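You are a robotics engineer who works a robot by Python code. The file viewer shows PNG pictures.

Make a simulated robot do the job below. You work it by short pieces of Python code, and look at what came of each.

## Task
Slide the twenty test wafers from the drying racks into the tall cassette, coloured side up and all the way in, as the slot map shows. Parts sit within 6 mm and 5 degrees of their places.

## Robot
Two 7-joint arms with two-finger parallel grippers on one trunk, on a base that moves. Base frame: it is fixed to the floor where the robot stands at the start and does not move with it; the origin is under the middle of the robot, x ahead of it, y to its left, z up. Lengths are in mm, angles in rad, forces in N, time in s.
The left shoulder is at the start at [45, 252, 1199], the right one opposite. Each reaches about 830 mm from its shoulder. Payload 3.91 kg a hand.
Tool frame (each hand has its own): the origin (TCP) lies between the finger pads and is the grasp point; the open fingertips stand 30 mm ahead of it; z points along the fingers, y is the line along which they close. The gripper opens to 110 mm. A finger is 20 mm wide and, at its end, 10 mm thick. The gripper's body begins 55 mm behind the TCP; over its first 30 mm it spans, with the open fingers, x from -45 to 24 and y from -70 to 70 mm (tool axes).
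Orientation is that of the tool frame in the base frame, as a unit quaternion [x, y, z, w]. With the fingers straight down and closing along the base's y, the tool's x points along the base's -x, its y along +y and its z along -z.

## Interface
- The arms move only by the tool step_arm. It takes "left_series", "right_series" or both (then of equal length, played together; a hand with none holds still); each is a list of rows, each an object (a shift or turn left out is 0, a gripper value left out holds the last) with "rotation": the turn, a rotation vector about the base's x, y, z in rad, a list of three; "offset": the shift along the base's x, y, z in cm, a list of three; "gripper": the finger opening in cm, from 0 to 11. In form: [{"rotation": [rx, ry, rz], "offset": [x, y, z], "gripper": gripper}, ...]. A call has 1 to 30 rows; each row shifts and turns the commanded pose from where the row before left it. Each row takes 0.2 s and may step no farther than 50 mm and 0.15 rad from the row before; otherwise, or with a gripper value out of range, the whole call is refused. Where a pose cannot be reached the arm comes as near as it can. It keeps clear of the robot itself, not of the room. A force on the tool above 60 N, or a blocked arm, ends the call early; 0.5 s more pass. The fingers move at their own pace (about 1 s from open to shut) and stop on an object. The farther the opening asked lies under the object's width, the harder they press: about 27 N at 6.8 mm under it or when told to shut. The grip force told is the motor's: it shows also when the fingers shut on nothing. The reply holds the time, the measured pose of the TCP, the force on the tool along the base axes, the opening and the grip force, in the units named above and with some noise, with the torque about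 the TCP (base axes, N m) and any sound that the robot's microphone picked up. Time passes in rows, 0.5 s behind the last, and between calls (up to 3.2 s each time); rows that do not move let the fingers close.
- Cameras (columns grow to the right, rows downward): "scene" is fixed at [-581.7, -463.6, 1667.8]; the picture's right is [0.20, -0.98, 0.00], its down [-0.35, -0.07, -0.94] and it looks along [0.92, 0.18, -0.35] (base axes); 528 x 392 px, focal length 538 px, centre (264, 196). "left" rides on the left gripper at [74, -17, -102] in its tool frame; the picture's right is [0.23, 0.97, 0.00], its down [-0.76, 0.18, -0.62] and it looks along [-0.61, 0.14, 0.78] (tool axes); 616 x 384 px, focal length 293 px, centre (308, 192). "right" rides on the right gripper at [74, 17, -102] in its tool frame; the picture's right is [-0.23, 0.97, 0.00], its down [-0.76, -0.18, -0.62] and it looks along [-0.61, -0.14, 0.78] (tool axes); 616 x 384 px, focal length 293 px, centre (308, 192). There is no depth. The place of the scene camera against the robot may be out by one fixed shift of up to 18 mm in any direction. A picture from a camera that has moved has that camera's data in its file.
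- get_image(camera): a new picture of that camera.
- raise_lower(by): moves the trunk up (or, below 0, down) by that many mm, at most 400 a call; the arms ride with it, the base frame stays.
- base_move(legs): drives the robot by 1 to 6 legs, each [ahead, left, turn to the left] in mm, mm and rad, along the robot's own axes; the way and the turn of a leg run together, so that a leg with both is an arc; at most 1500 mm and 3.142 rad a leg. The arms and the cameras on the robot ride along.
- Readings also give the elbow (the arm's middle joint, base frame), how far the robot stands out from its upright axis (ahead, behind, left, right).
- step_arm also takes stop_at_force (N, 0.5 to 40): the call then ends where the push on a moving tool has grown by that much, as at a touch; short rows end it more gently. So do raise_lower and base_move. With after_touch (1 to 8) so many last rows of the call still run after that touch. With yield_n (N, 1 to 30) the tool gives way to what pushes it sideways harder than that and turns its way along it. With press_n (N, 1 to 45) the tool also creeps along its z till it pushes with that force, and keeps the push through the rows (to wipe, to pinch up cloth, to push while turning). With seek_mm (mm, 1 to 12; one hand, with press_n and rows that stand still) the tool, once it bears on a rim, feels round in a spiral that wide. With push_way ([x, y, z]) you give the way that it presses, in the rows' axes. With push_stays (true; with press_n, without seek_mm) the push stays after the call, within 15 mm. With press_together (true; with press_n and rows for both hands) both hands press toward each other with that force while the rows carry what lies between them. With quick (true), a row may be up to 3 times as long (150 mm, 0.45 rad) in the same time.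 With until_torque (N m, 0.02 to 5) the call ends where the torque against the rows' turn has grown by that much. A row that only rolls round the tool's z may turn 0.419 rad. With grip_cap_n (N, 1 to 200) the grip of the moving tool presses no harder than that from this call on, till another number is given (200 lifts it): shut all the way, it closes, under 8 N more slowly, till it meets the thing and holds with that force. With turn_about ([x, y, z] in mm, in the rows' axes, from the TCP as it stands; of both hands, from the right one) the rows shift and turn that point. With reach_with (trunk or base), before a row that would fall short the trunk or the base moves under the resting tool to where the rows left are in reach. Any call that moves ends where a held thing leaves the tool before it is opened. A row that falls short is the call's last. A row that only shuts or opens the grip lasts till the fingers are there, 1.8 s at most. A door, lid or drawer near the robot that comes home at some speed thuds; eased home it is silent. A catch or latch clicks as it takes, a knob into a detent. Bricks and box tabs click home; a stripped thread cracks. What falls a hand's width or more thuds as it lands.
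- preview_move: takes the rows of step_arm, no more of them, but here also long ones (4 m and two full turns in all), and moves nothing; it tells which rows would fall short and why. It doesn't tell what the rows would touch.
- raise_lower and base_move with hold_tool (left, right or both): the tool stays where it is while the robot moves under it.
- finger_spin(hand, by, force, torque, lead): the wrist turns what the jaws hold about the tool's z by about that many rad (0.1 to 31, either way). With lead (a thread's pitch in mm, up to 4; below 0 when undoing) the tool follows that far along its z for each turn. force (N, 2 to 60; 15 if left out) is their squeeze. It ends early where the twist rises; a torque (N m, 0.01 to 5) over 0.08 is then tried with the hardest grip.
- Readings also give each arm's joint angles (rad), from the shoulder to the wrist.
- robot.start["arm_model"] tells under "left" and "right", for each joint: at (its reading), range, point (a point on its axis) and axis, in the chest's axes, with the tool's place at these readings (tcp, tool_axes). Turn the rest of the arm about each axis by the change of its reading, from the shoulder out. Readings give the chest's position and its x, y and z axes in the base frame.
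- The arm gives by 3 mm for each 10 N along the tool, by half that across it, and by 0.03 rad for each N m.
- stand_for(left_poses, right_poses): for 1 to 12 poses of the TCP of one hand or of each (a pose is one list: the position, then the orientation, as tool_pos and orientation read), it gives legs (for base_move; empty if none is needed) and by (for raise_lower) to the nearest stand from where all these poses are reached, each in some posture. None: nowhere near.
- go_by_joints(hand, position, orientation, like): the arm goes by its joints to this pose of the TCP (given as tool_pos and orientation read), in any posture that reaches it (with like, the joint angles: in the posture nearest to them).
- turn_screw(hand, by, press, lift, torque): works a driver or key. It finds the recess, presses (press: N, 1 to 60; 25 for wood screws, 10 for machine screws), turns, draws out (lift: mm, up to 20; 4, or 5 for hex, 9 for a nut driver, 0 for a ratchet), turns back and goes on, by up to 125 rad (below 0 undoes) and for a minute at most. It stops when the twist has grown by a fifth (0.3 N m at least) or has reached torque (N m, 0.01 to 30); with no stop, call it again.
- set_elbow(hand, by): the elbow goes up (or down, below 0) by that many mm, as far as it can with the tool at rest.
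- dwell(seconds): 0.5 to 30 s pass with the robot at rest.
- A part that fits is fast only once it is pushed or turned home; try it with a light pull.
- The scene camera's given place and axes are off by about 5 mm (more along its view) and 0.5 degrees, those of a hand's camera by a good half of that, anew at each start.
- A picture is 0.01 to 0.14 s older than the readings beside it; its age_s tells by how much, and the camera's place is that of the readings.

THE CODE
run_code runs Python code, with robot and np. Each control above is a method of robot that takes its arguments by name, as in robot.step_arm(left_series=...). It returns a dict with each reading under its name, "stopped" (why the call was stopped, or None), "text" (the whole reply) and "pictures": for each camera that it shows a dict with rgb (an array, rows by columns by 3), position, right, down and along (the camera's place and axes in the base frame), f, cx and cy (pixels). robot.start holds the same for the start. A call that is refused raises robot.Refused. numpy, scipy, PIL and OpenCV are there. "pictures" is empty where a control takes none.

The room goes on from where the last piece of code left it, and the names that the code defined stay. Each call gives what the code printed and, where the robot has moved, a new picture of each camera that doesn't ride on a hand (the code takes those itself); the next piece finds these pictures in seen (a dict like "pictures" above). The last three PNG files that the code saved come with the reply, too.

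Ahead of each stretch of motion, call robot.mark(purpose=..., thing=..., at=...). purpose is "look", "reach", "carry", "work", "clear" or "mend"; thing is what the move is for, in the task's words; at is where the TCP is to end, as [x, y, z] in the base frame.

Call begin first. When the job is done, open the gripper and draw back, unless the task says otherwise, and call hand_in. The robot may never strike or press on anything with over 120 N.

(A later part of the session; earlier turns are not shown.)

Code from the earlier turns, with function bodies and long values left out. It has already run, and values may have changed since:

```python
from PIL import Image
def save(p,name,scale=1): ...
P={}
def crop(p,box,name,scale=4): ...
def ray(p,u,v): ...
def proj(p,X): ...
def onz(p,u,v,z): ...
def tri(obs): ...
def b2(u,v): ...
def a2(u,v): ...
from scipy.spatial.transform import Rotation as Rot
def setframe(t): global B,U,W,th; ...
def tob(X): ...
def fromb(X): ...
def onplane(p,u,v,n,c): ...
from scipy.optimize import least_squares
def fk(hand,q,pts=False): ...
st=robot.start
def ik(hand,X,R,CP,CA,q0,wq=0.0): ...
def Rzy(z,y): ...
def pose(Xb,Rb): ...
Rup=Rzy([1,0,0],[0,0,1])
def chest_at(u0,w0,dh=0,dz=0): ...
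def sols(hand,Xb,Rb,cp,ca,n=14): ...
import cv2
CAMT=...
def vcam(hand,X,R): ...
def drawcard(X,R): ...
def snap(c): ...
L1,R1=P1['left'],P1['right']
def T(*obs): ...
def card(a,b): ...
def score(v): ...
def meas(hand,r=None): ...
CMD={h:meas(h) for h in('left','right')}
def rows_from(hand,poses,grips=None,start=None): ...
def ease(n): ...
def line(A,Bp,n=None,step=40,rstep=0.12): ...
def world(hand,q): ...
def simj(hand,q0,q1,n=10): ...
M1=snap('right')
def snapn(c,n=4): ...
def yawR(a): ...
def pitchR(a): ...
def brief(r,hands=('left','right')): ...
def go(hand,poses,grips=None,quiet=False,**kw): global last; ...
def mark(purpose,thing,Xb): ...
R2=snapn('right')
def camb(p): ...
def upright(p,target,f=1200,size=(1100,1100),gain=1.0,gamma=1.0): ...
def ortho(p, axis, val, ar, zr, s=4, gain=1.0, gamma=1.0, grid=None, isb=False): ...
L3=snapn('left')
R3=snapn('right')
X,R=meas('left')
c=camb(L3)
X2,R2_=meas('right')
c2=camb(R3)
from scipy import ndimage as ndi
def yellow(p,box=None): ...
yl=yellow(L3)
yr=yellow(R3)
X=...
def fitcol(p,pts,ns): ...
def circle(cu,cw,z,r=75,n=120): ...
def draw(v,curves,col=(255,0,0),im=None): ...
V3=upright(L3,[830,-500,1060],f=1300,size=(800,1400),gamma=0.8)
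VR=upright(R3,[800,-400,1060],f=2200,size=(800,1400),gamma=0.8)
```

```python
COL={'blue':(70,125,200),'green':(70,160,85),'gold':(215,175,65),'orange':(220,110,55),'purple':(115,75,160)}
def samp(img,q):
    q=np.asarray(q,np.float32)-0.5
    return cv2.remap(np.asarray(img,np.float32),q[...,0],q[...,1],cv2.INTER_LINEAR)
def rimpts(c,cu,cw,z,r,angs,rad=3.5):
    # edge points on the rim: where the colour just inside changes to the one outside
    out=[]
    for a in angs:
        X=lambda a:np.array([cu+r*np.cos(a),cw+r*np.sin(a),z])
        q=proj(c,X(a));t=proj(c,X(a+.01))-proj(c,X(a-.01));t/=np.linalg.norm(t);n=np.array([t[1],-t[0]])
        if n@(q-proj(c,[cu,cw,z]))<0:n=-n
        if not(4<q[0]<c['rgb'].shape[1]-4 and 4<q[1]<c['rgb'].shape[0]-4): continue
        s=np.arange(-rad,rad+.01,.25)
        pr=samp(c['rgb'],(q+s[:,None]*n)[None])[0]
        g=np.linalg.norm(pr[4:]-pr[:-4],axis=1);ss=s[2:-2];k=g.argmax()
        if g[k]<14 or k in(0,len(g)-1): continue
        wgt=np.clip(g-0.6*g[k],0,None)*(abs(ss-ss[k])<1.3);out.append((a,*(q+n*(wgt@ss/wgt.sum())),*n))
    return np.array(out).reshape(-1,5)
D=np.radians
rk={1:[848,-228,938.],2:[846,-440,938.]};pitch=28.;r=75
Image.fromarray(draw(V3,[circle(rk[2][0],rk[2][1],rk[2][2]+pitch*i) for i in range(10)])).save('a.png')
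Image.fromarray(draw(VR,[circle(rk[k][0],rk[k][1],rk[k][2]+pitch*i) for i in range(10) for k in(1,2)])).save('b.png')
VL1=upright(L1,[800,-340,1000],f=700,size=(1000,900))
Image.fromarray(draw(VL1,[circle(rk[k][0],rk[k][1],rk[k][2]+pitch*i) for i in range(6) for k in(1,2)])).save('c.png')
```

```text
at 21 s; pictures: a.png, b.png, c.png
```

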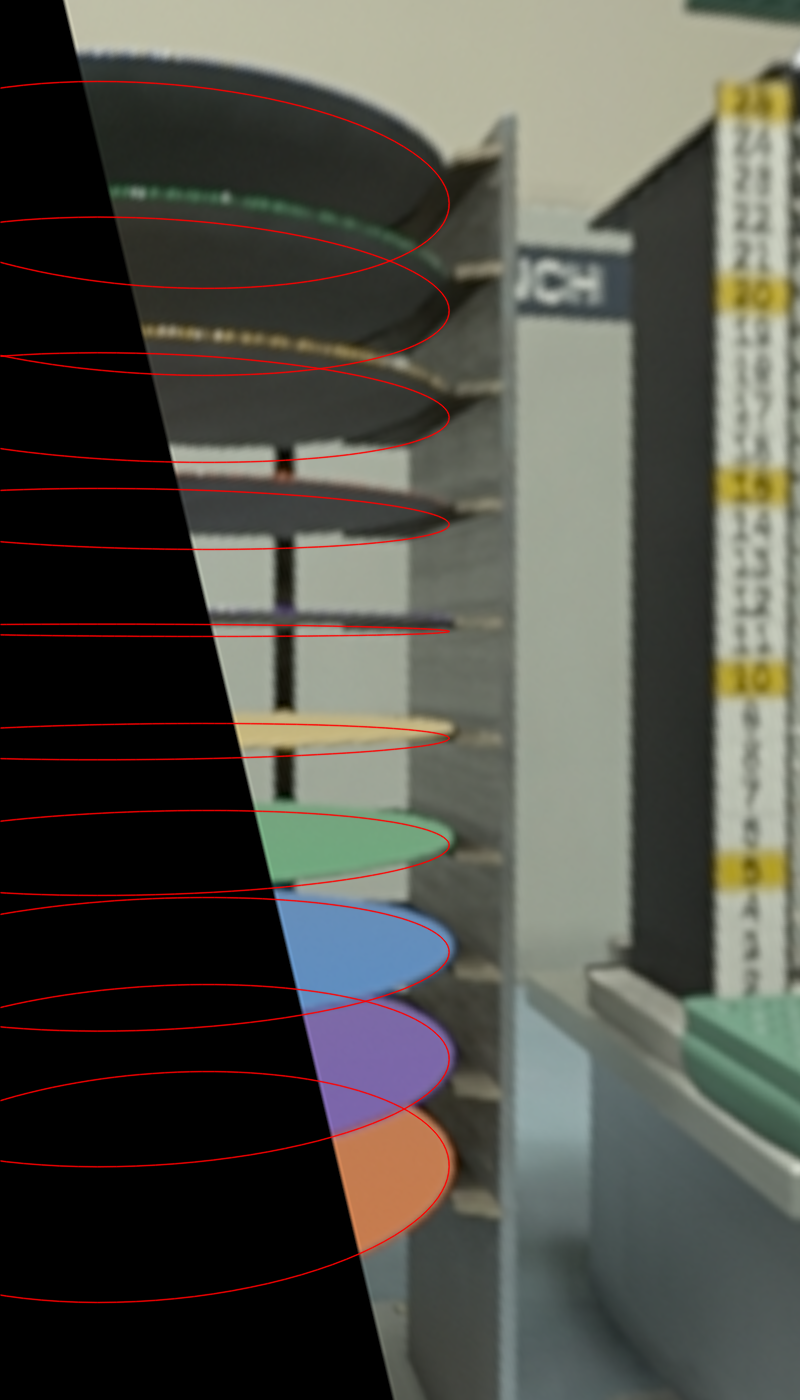

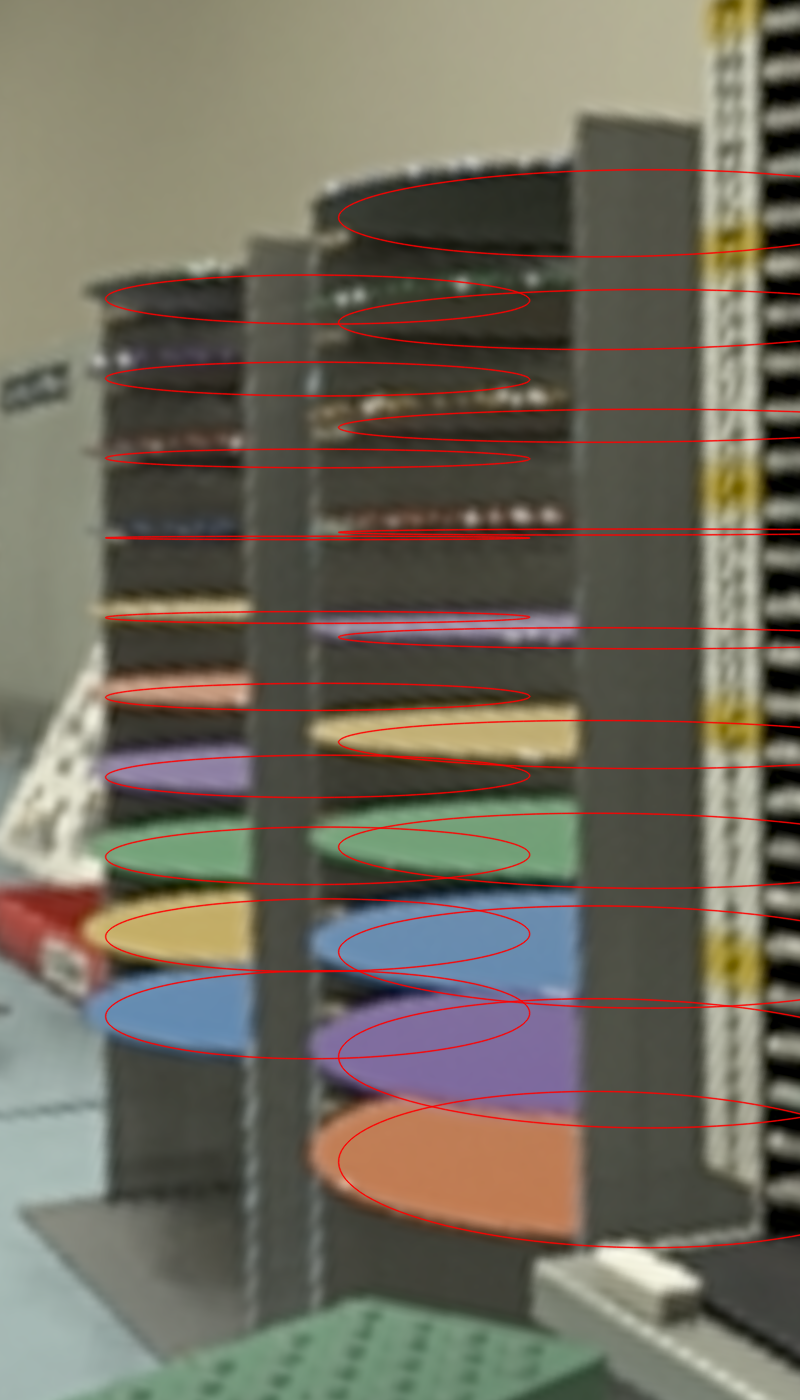

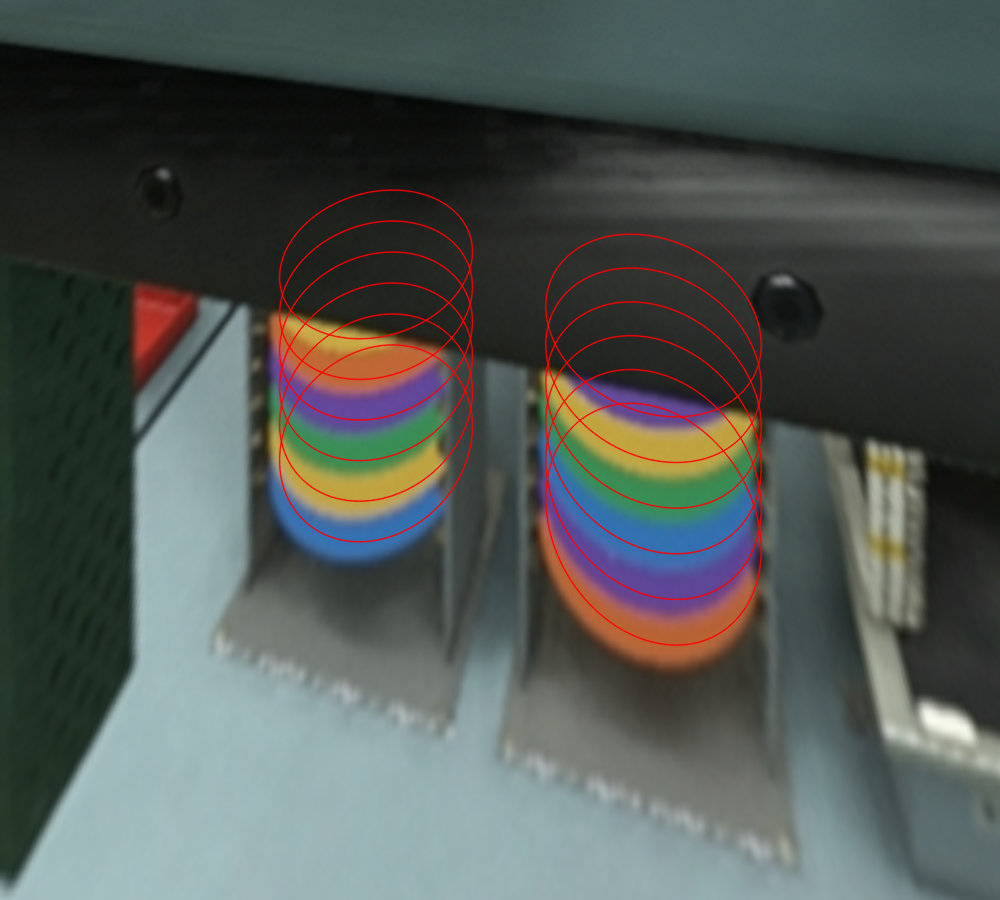

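```python
def cdist(v,cu,cw,z,r,pt):
    q=proj(v,circle(cu,cw,z,r,240));a=q[:-1];d=q[1:]-a
    t=np.clip(((pt-a)*d).sum(1)/(d*d).sum(1),0,1);e=pt-(a+t[:,None]*d);k=np.linalg.norm(e,axis=1).argmin()
    n=np.array([d[k,1],-d[k,0]]);n/=np.linalg.norm(n)
    return e[k]@n
OBS=[]
for i,pts in {9:[(100,53),(200,61),(300,85),(400,128),(440,162)],8:[(130,190),(225,197),(330,215),(410,244)],7:[(160,330),(280,341),(400,362)],6:[(200,474),(285,477),(220,535),(300,535)],4:[(455,728),(260,712),(260,747)],3:[(455,835),(260,800),(280,880)],2:[(456,945),(310,890),(320,1006)],1:[(456,1055),(340,1134)],0:[(456,1165),(370,1245)]}.items():
    OBS+=[(V3,2,i,p) for p in pts]
for i,y in enumerate([1153,1047,940,835,730]): OBS.append((VR,2,i,(310,y)))
for i,y in enumerate([1236,1113,993,878,757,638,516,395,277,158]): OBS.append((VR,2,i,(570,y)))
for i,y in enumerate([1012,930,850]): OBS.append((VR,1,i,(84,y)))
for i,y in enumerate([1052,965,878,790,703,615,526,441,353,267]): OBS.append((VR,1,i,(240,y)))
for i,y in enumerate([667,617,570,523,477,429]): OBS.append((VL1,2,i,(668,y)))
for i,y in enumerate([562,519,475,434,393,351]): OBS.append((VL1,1,i,(355,y)))
OBS+=[(VL1,1,0,(270,470)),(VL1,2,0,(540,510)),(VL1,2,0,(750,605)),(VL1,1,0,(430,522)),(VL1,1,0,(300,540)),(VL1,2,0,(590,625))]
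def res(v):
    return np.array([cdist(c,v[2*k-2],v[2*k-1],v[4]+v[5]*i,v[6],np.array(p,float))*293/c['f'] for c,k,i,p in OBS])
s=least_squares(res,[840,-228,840,-440,938,29,75],loss='soft_l1',f_scale=0.5);print(s.x,np.sqrt(np.mean(s.fun**2)));print(s.fun.round(1))
rv=s.x
Image.fromarray(draw(V3,[circle(rv[2],rv[3],rv[4]+rv[5]*i,rv[6]) for i in range(10)])).save('a.png')
Image.fromarray(draw(VR,[circle(rv[2*k-2],rv[2*k-1],rv[4]+rv[5]*i,rv[6]) for i in range(10) for k in(1,2)])).save('b.png')
Image.fromarray(draw(VL1,[circle(rv[2*k-2],rv[2*k-1],rv[4]+rv[5]*i,rv[6]) for i in range(6) for k in(1,2)])).save('c.png')
```

```text
[ 835.18 -228.35  835.25 -438.34  942.56   27.64   75.34] 0.855166878613491
[-0.7 -0.9 -1.8 -2.3 -2.   0.1  0.2  0.5  0.3  0.2  0.   0.7 -0.6 -0.2 -0.9 -0.5  0.  -0.8 -0.2 -0.1 -0.9  0.  -0.1 -1.4  0.5 -0.1  0.2 -0.1  1.6
  1.5  1.6  1.5  1.1  0.6 -0.5  0.   0.2 -0.4 -0.1 -0.1  0.4  0.6  0.5  0.5  1.3  1.3  1.1 -0.5 -0.4 -0.4 -0.2 -0.1  0.   0.4  0.1  0.3  0.2 -2.8
 -1.2 -0.8 -0.5 -0.5  0.2 -1.8 -1.1  0.1  0.1 -0.   0.3 -0.1 -0.1  1.2  0.5  0.1 -0.5]
at 21 s; pictures: a.png, b.png, c.png
```

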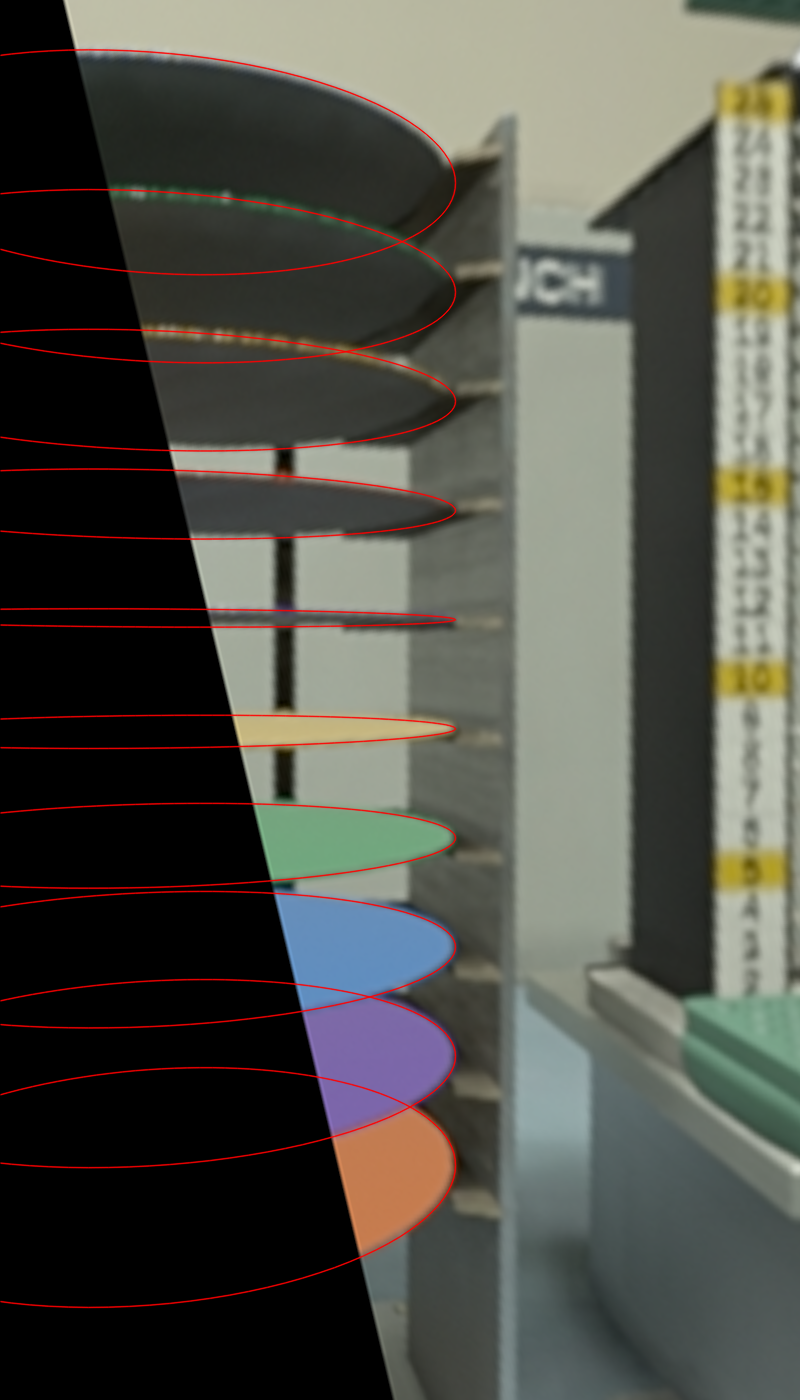

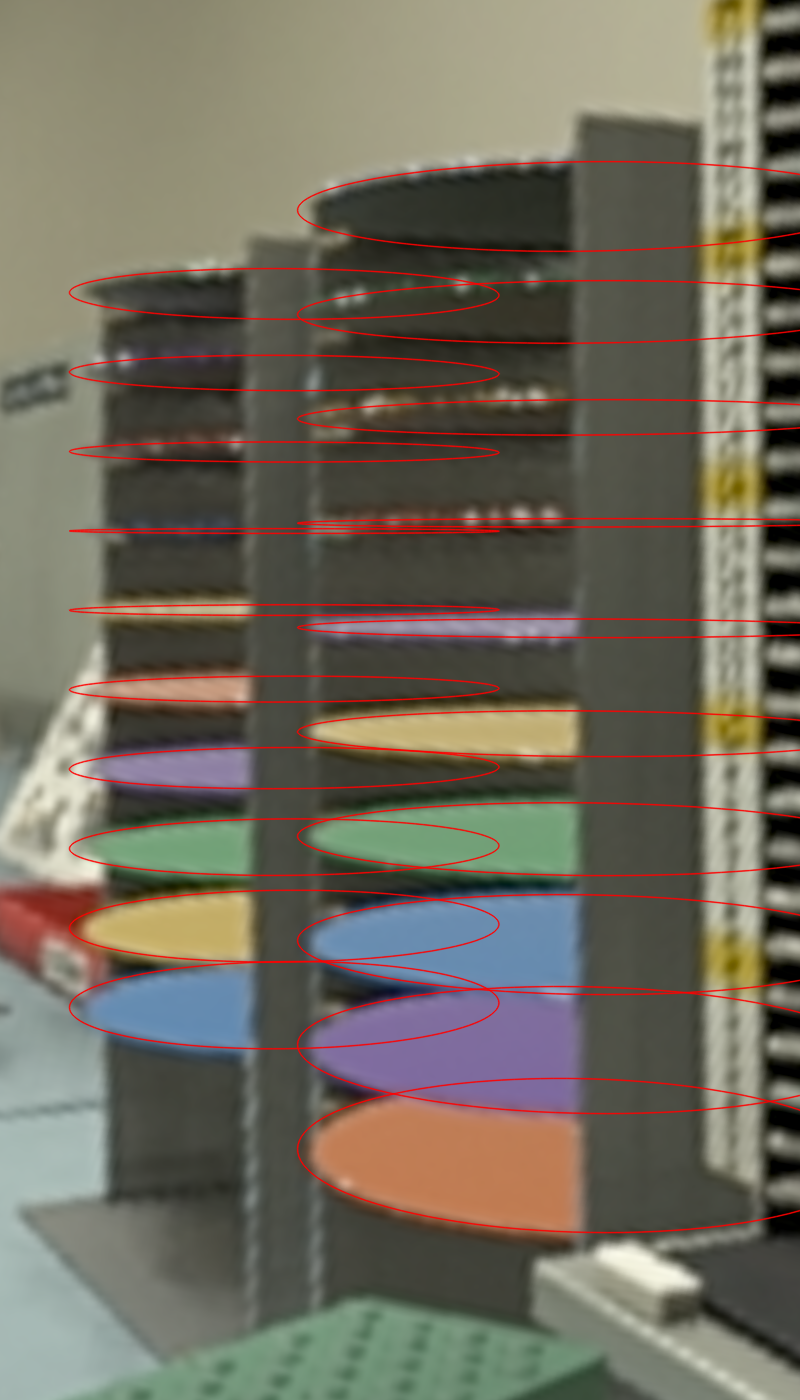

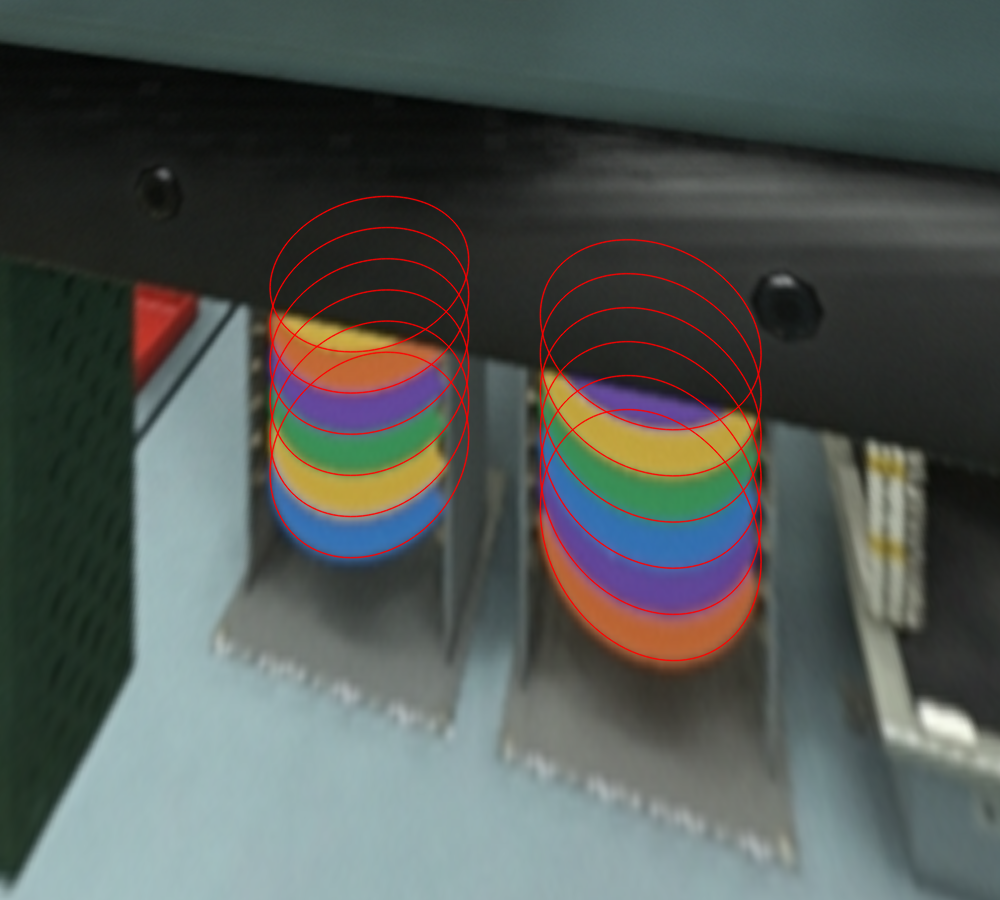

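```python
def bez(pts,n,R=None,ez=True):
    pts=np.array(pts,float);tt=np.linspace(0,1,200)
    def ev(t):
        p=pts.copy()
        while len(p)>1:p=p[:-1]*(1-t)+p[1:]*t
        return p[0]
    C=np.array([ev(t) for t in tt]);L=np.r_[0,np.cumsum(np.linalg.norm(np.diff(C,axis=0),axis=1))]
    s=(ease(n) if ez else np.arange(1,n+1)/n)*L[-1]
    return [(np.array([np.interp(x,L,C[:,k]) for k in range(3)]),Rup if R is None else R) for x in s]
Xg=np.array([712,-438.3,1081.])
pp=bez([CMD['left'][0],[620,-438.3,1081],Xg],7)
print(robot.preview_move(left_series=rows_from('left',pp))['text'])
mark('reach','purple wafer for slot 25',Xg)
go('left',pp,[12]*7)
L4=snapn('left');R4=snapn('right')
save(L4,'left.png',2)
V4=upright(L4,[770,-450,1075],f=900,size=(1100,1200),gamma=0.8)
Image.fromarray(draw(V4,[circle(rv[2],rv[3],rv[4]+rv[5]*i,rv[6]) for i in range(10)])).save('a.png')
VR4=upright(R4,[750,-430,1075],f=3000,size=(1100,1000),gamma=0.8);Image.fromarray(VR4['rgb']).save('b.png')
X,R=meas('left');c=camb(L4);print(R.T@(c['position']-X))
```

```text
every row is in reach
t=22.8 stopped=None
 left X=[ 712.2 -438.  1082.2] dX=[0.2 0.3 1.2] dR(mrad)=[0.4 2.  4.7] F=[ 0.1  0.5 -0.2] w=12.1 gf=0.0 q=[ 1.75  0.69 -1.72  1.89 -0.28 -1.23  0.21] elb=[ 392. -168. 1146.]
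 EXTRA: left joints allow a turn about the tool's z of: [3.84, -4.538]
[  75.48  -16.93 -102.33]
at 23 s; pictures: scene, left.png, a.png, b.png
```

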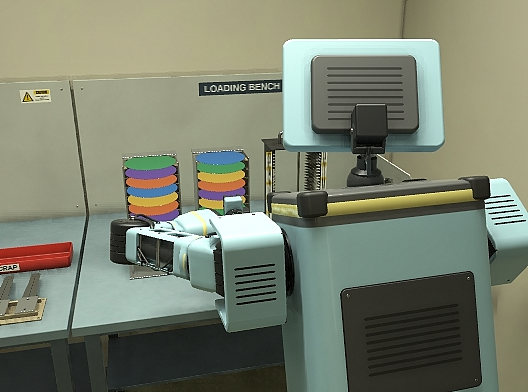

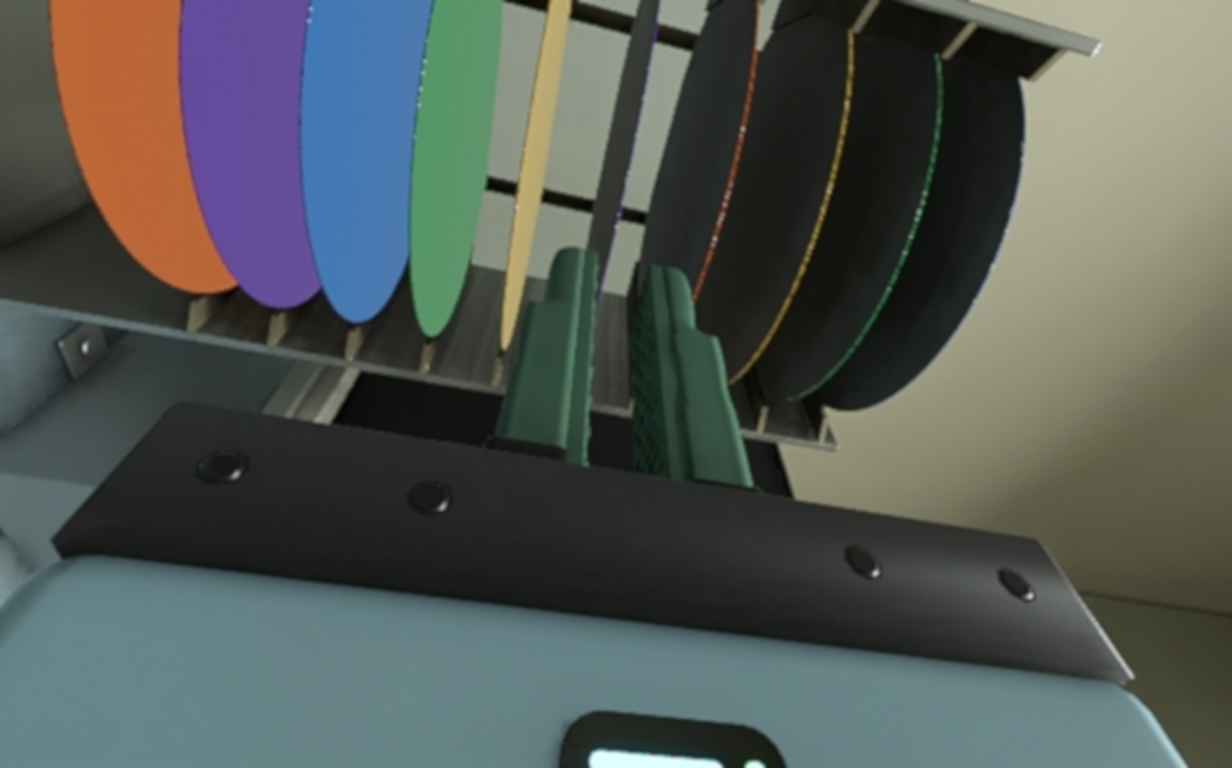

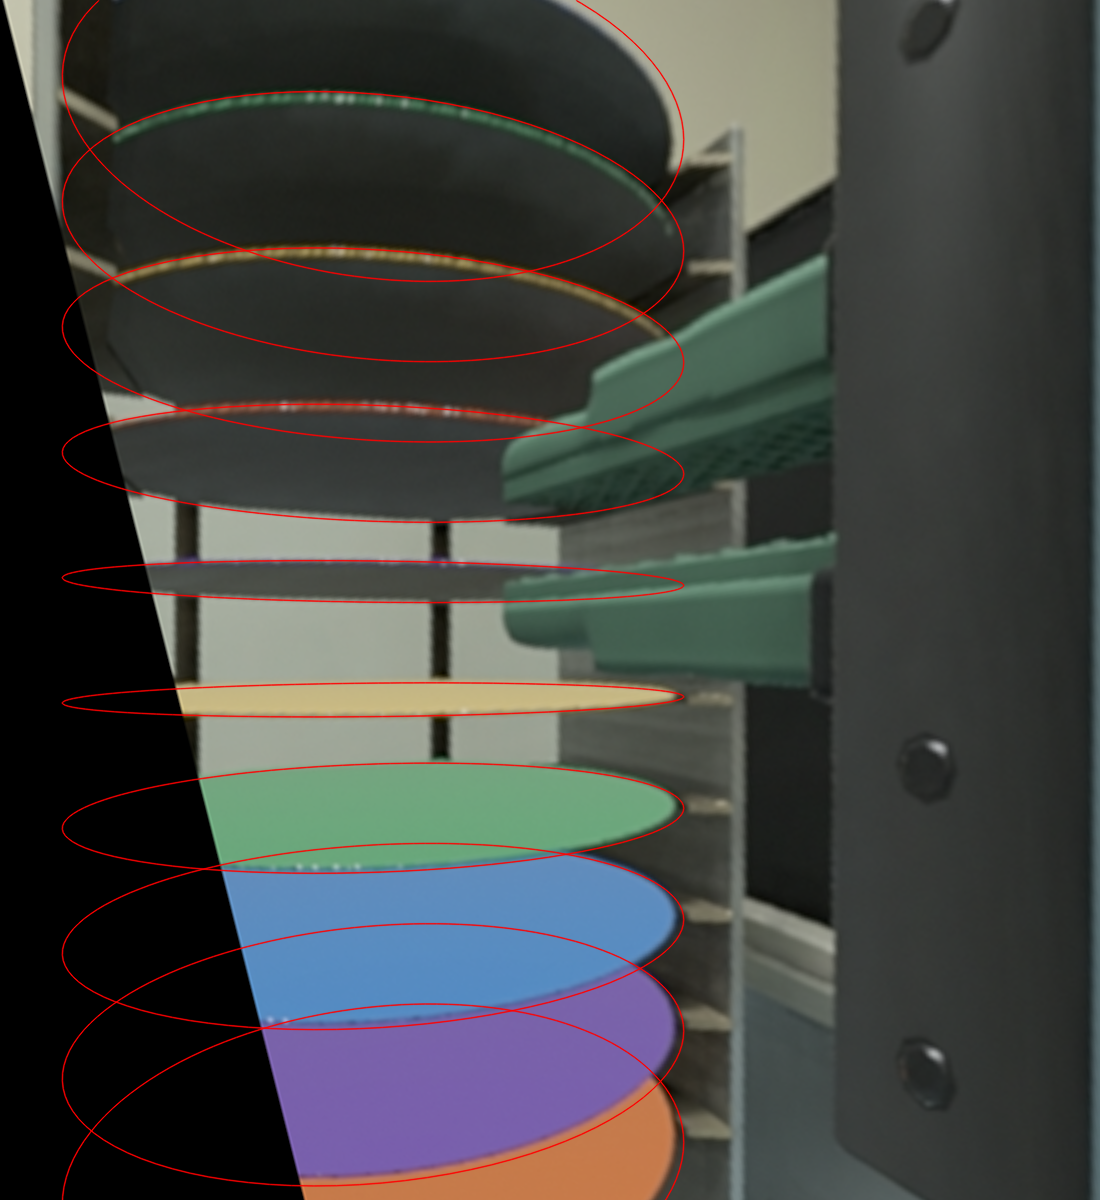

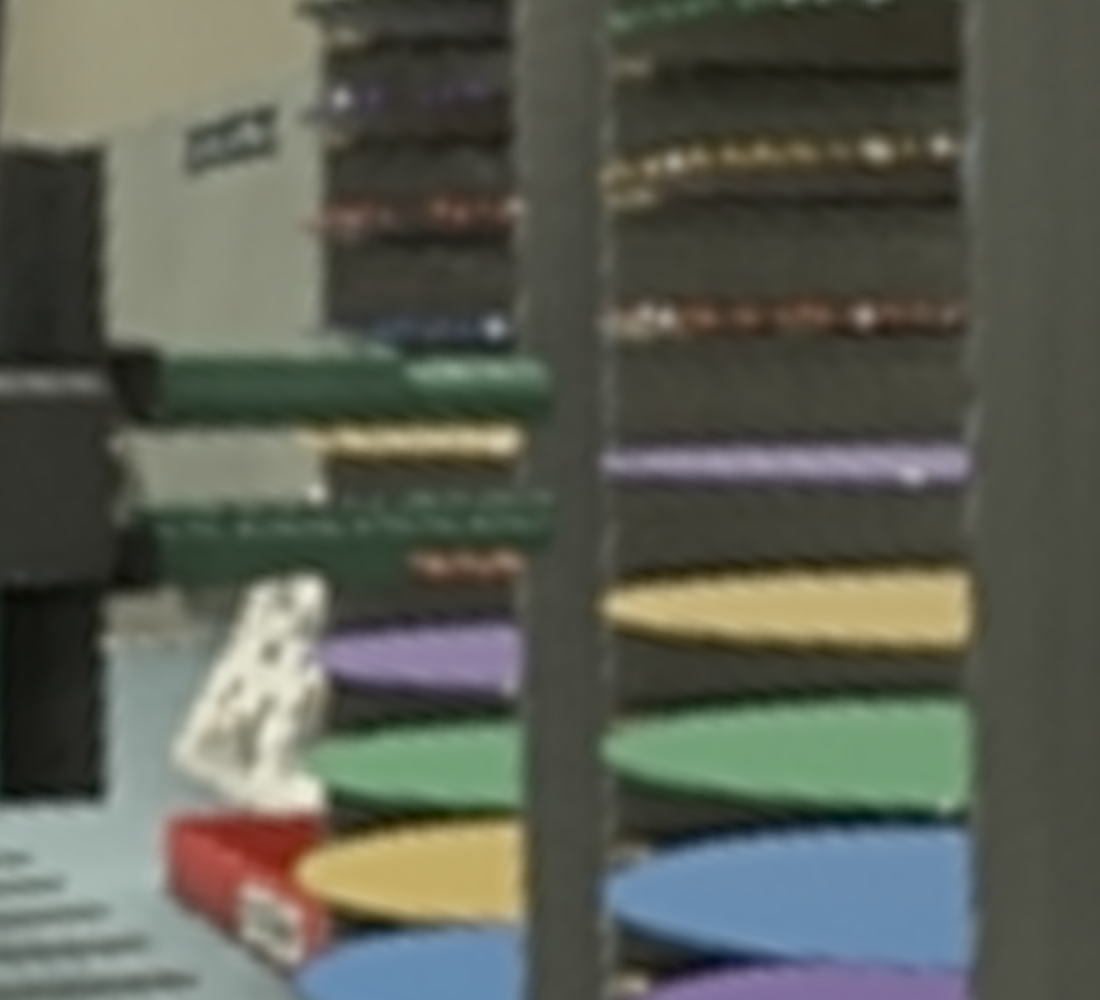

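```python
def toolR(hand,c):
    t=CAMT[hand];Ct=np.stack([t['right'],t['down'],t['along']],1);u_,s_,vt=np.linalg.svd(Ct);Ct=u_@vt
    return np.stack([c['right'],c['down'],c['along']],1)@Ct.T
# mount as reported: mean over readings
def corr(c,d):
    # camera c (bench axes) with mount correction d=(shift in camera axes mm, turn mrad)
    C=np.stack([c['right'],c['down'],c['along']],1);C2=C@Rot.from_rotvec(np.array(d[3:6])/1000).as_matrix()
    o=dict(c);o.update(position=c['position']+C@np.array(d[:3]),right=C2[:,0],down=C2[:,1],along=C2[:,2]);return o
def ridgepts(c,cu,cw,z,r,angs,rad=3.5):
    out=[]
    for a in angs:
        X=lambda a:np.array([cu+r*np.cos(a),cw+r*np.sin(a),z])
        q=proj(c,X(a));t=proj(c,X(a+.01))-proj(c,X(a-.01));t/=np.linalg.norm(t);n=np.array([t[1],-t[0]])
        if not(4<q[0]<612 and 4<q[1]<380): continue
        s=np.arange(-rad,rad+.01,.25)
        pr=np.mean([samp(c['rgb'],(q+k*t+s[:,None]*n)[None])[0] for k in(-2,-1,0,1,2)],0).max(1)
        g=pr-np.linspace(pr[:3].mean(),pr[-3:].mean(),len(pr));k=g.argmax()
        if g[k]<12: continue
        wgt=np.clip(g-0.5*g[k],0,None);out.append((a,*(q+n*(wgt@s/wgt.sum())),*n))
    return np.array(out).reshape(-1,5)
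cL4,cL3,cL1,cR3,cR1=map(camb,(L4,L3,L1,R3,R1))
RIM=[]  # cam, hand, rack, level, kind, pts
def add(c,hand,k,i,a0,a1,kind,n=10,cen=None):
    cu,cw=cen or (rv[2*k-2]+1.5,rv[2*k-1]);z=rv[4]+rv[5]*i
    f=ridgepts if kind=='ridge' else rimpts
    pts=f(c,cu,cw,z,75,D(np.linspace(a0,a1,n)))
    if len(pts): RIM.append((c,hand,k,i,kind,pts))
for i in(0,1,2,3): add(cL4,'left',2,i,135,255,'edge',14)
add(cL4,'left',2,4,135,200,'edge',6)
for i,a1 in((6,185),(7,215),(8,235)): add(cL4,'left',2,i,135,a1,'ridge')
add(cL4,'left',2,9,150,250,'top')
for i in(0,1,2,3): add(cL3,'left',2,i,205,262,'edge',7)
for i in(7,8): add(cL3,'left',2,i,190,235,'ridge',6)
add(cL3,'left',2,9,185,245,'top',6)
for i in(0,1,2,3,4): add(cL1,'left',2,i,130,230,'edge',8);add(cL1,'left',1,i,120,220,'edge',8)
for i in(0,1,2,3): add(cR3,'right',2,i,160,215,'edge',6);add(cR3,'right',1,i,165,205,'edge',4)
im=np.clip(L4['rgb'],0,255).astype(np.uint8);im=cv2.resize(im,None,fx=2.5,fy=2.5,interpolation=cv2.INTER_CUBIC)
for c,h,k,i,kind,pts in RIM:
    if c is cL4:
        for p in pts: cv2.circle(im,(int(p[1]*2.5),int(p[2]*2.5)),2,(255,255,0),-1)
Image.fromarray(im).save('a.png')
LAB=[(cL3,'left',0,n,yl[j,:2]) for j,n in enumerate((5,10,15,20))]+[(cR3,'right',0,n,yr[4+j,:2]) for j,n in enumerate((5,10,15,20,25))]+[(cR3,'right',1,n,yr[1+j,:2]) for j,n in enumerate((15,20,25))]
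crop(L4,(265,110,365,170),'b.png',12)
crop(R3,(160,135,230,210),'c.png',12)
```

```text
at 23 s; pictures: a.png, b.png, c.png
```

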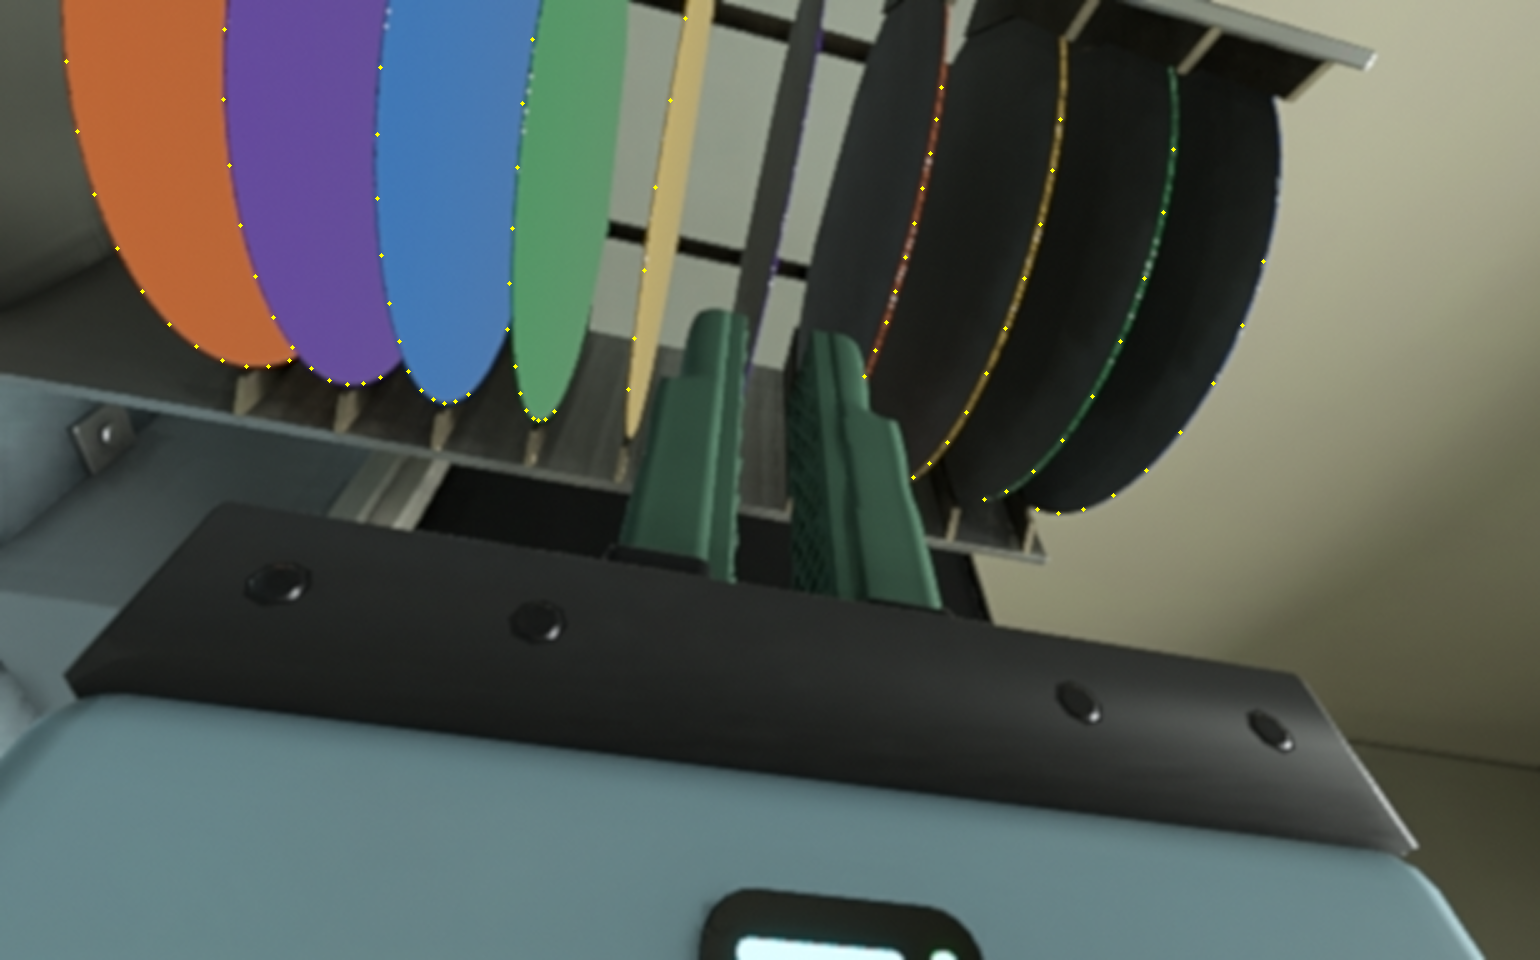

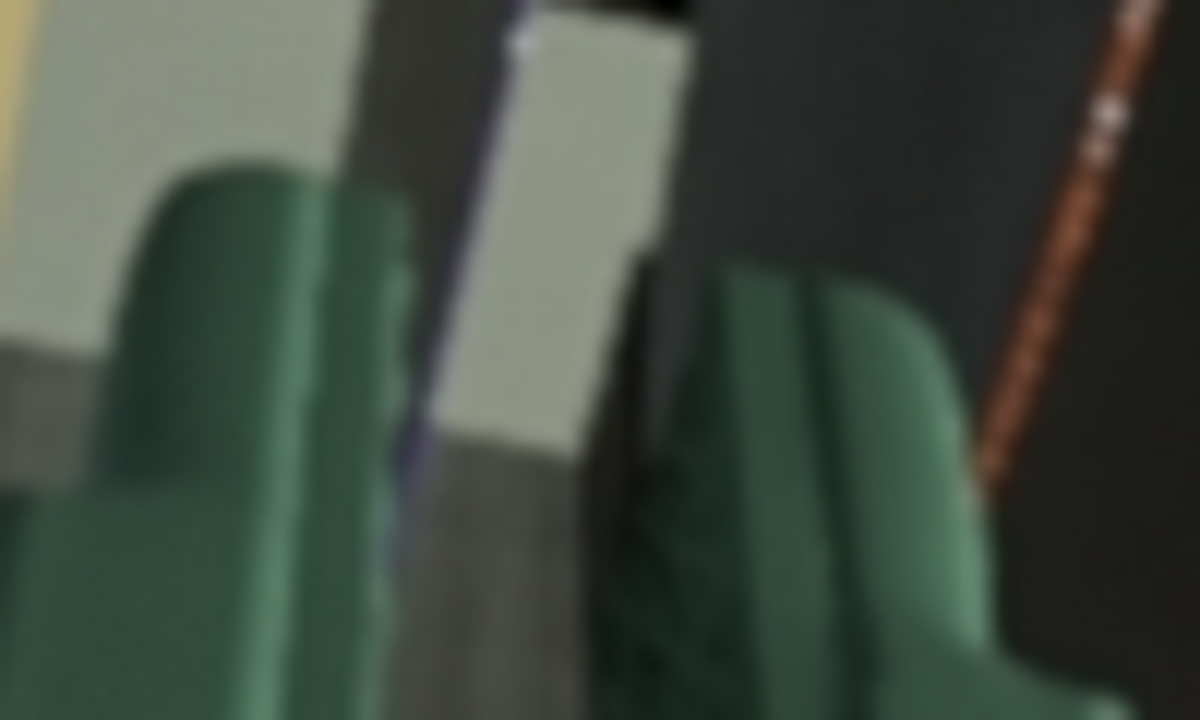

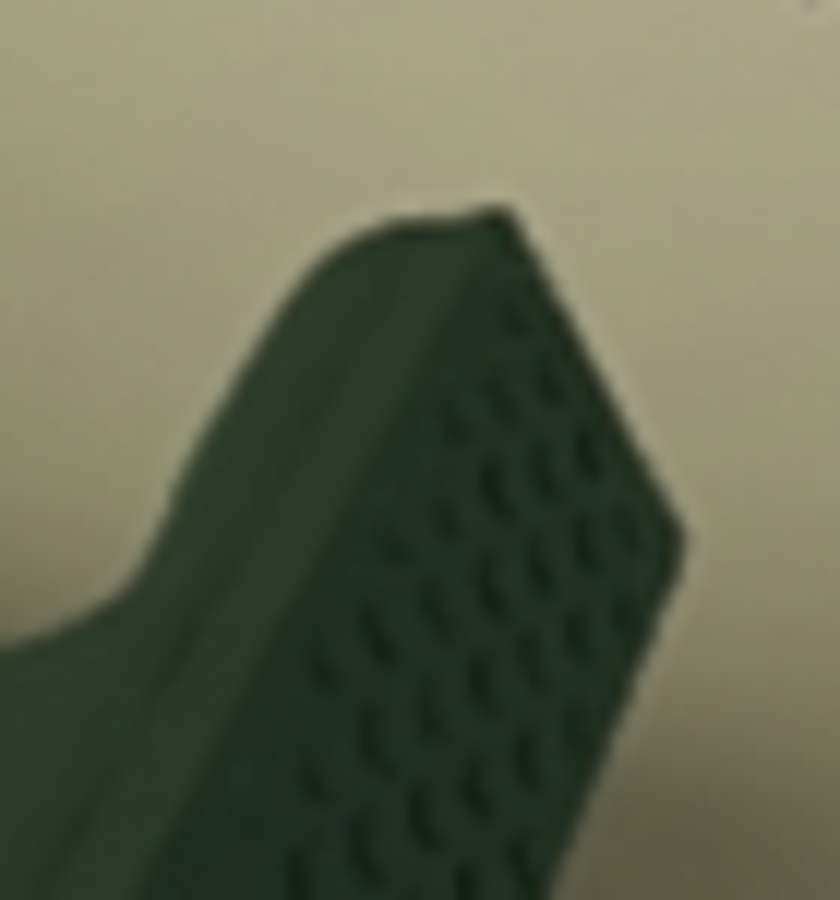

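```python
for h,sg in(('left',1),('right',-1)):
    rt=np.array([sg*0.2287,0.9735,0]);al=np.array([-0.6071,sg*0.1426,0.7817]);rt/=np.linalg.norm(rt);al-=rt*(al@rt);al/=np.linalg.norm(al)
    CAMT[h]=dict(pos=np.array([74.0,-sg*17.4,-102.4]),right=rt,along=al,down=np.cross(al,rt))
def toolpose(hand,c):
    R=toolR(hand,c);return c['position']-R@CAMT[hand]['pos'],R
for c in(cL1,cL3,cL4):
    X,R=toolpose('left',c);print(X,1000*Rot.from_matrix(R@Rup.T).as_rotvec() if c is not cL1 else '')
TIPS=[('left',[10,-55,30],(198.2,104.6)),('left',[-10,-55,30],(198.2,140.4)),('left',[10,55,30],(414.4,151.3)),('left',[-10,55,30],(399.6,180.1)),
      ('left',[10,6.05,30],(265+718/12,110+258/12)),('left',[10,-6.05,30],(265+405/12,110+195/12)),
      ('right',[10,-55,30],(202.3,151.9)),('right',[-10,-55,30],(217.5,180.0)),('right',[10,55,30],(417.7,105.0)),('right',[-10,55,30],(418,141))]
names=['Lp0','Lp1','Lp2','Lr0','Lr1','Lr2','Rp0','Rp1','Rp2','Rr0','Rr1','Rr2','u1','w1','u2','w2','z0','pitch','r','th','lu','lw','ru','rw','z1','sp']
v0=np.r_[np.zeros(12),rv[:6],75,1,790,-579.5,788.6,-756,980.4,9.5]
def rimres(c,cu,cw,z,r,pts):
    a=pts[:,0].copy();q=pts[:,1:3]
    f=lambda a:proj(c,np.stack([cu+r*np.cos(a),cw+r*np.sin(a),np.full(len(a),z)],1))
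    for it in range(3):
        p=f(a);t=(f(a+.005)-f(a-.005))/.01;a=a+np.clip(((q-p)*t).sum(1)/(t*t).sum(1),-.05,.05)
    t=t/np.linalg.norm(t,axis=1)[:,None];p=f(a);return (q-p)[:,0]*t[:,1]-(q-p)[:,1]*t[:,0]
EXTRA=[]
def bres(v,parts=False):
    d={'left':v[:6],'right':v[6:12]};out={}
    out['prior']=np.r_[v[:3]/2,v[3:6]/4,v[6:9]/2,v[9:12]/4,(v[18]-75)/0.3,(v[19]-1)/.5]
    o=[]
    for c,h,k,i,kind,pts in RIM:
        dz={'edge':-v[19]*.25,'ridge':0,'top':v[19]/2}[kind]
        o.append(rimres(corr(c,d[h]),v[10+2*k],v[11+2*k],v[16]+v[17]*i+dz,v[18],pts)/0.7)
    out['rim']=np.concatenate(o)
    out['lab']=np.concatenate([(proj(corr(c,d[h]),[v[20+2*s],v[21+2*s],v[24]+v[25]*(n-1)])-q)/0.3 for c,h,s,n,q in LAB])
    out['tip']=np.concatenate([(proj(corr(vcam(h,np.zeros(3),np.eye(3)),d[h]),t)-q)/0.8 for h,t,q in TIPS])
    for j,f in enumerate(EXTRA): out['x%d'%j]=f(v,d)
    return out if parts else np.concatenate(list(out.values()))
def solve(v0):
    s=least_squares(bres,v0,loss='soft_l1');sd=np.sqrt(np.diag(np.linalg.inv(s.jac.T@s.jac)))
    print(' '.join('%s=%.2f(%.2f)'%(n,a,b) for n,a,b in zip(names,s.x,sd)))
    for k,e in bres(s.x,True).items(): print(k,len(e),np.sqrt(np.mean(e**2)).round(2))
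    return s.x
bv=solve(v0)
print(bres(bv,True)['tip']*.8)
for (c,h,k,i,kind,pts) in RIM:
    d=bv[:6] if h=='left' else bv[6:12]
    e=rimres(corr(c,d),bv[10+2*k],bv[11+2*k],bv[16]+bv[17]*i,bv[18],pts);print(c['position'].round(),k,i,kind,e.mean().round(2),e.std().round(2))
```

```text
[ 404.33 -439.21 1408.36] 
[ 600.22 -495.17 1088.19] [0.43 0.72 2.3 ]
[ 712.08 -436.69 1082.83] [ 2.63 -1.18  3.62]
Lp0=0.37(0.34) Lp1=0.23(0.36) Lp2=-1.38(0.55) Lr0=-3.69(1.24) Lr1=-1.68(1.14) Lr2=1.60(0.95) Rp0=-0.29(0.33) Rp1=0.61(0.45) Rp2=-0.75(0.58) Rr0=1.46(1.91) Rr1=-0.37(0.95) Rr2=2.50(1.86) u1=839.42(1.04) w1=-227.73(0.88) u2=838.69(0.81) w2=-438.98(0.44) z0=941.13(0.39) pitch=28.03(0.06) r=75.56(0.40) th=-0.06(0.49) lu=789.80(0.49) lw=-580.58(0.46) ru=788.43(1.12) rw=-756.90(0.92) z1=980.29(0.40) sp=9.52(0.02)
prior 14 0.87
rim 252 0.61
lab 24 0.62
tip 20 0.91
[ 0.71 -0.06  0.73  0.81 -0.24 -0.86 -1.23  0.2  -0.82 -0.29  1.65 -0.07 -0.46 -0.35  0.28  1.48 -0.12 -0.54 -0.25  0.33]
[ 609. -363. 1066.] 2 0 edge 0.31 0.2
[ 609. -363. 1066.] 2 1 edge 0.0 0.21
[ 609. -363. 1066.] 2 2 edge 0.27 0.4
[ 609. -363. 1066.] 2 3 edge -0.62 0.64
[ 609. -363. 1066.] 2 4 edge 0.2 0.35
[ 609. -363. 1066.] 2 6 ridge 0.13 0.28
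[ 609. -363. 1066.] 2 7 ridge 0.16 0.06
[ 609. -363. 1066.] 2 8 ridge 0.19 0.04
[ 609. -363. 1066.] 2 9 top -0.3 0.21
[ 498. -421. 1071.] 2 0 edge -0.11 0.16
[ 498. -421. 1071.] 2 1 edge -0.24 0.16
[ 498. -421. 1071.] 2 2 edge -0.07 0.3
[ 498. -421. 1071.] 2 3 edge -0.46 0.45
[ 498. -421. 1071.] 2 7 ridge -0.0 0.17
[ 498. -421. 1071.] 2 8 ridge -0.01 0.23
[ 498. -421. 1071.] 2 9 top -0.38 0.15
[ 330. -458. 1511.] 2 0 edge -0.28 0.19
[ 330. -458. 1511.] 1 0 edge -0.02 0.23
[ 330. -458. 1511.] 2 1 edge 0.07 0.22
[ 330. -458. 1511.] 1 1 edge -0.11 0.13
[ 330. -458. 1511.] 2 2 edge -0.05 0.21
[ 330. -458. 1511.] 1 2 edge 0.32 0.38
[ 330. -458. 1511.] 2 3 edge 0.24 0.13
[ 330. -458. 1511.] 1 3 edge 0.0 0.16
[ 330. -458. 1511.] 2 4 edge -0.44 0.18
[ 330. -458. 1511.] 1 4 edge 0.01 0.17
[ 544. -950. 1100.] 2 0 edge 0.1 0.12
[ 544. -950. 1100.] 1 0 edge 0.03 0.86
[ 544. -950. 1100.] 2 1 edge -0.02 0.13
[ 544. -950. 1100.] 1 1 edge -0.32 0.84
[ 544. -950. 1100.] 2 2 edge -0.02 0.2
[ 544. -950. 1100.] 1 2 edge -0.4 0.56
[ 544. -950. 1100.] 2 3 edge -0.11 0.13
[ 544. -950. 1100.] 1 3 edge 0.34 1.3
at 23 s; pictures: none, as the robot has not moved
```

```python
def cb(p,hand): return corr(camb(p),bv[:6] if hand=='left' else bv[6:12])
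a=ortho(cb(L1,'left'),2,846,(-100,-800),(900,520),s=2,grid=50,isb=True)
Image.fromarray(a).save('a.png')
b=ortho(cb(R1,'right'),2,951,(-540,-800),(880,720),s=5,grid=20,isb=True,gamma=0.8)
Image.fromarray(b).save('b.png')
cc=ortho(cb(R3,'right'),1,-594,(770,940),(1230,960),s=5,grid=10,isb=True,gamma=0.7)
for n in range(1,26):
    y=int((1230-(bv[24]+bv[25]*(n-1)))*5);cv2.line(cc,(60,y),(110,y),(0,255,255),1)
Image.fromarray(cc).save('c.png')
```

```text
at 23 s; pictures: a.png, b.png, c.png
```

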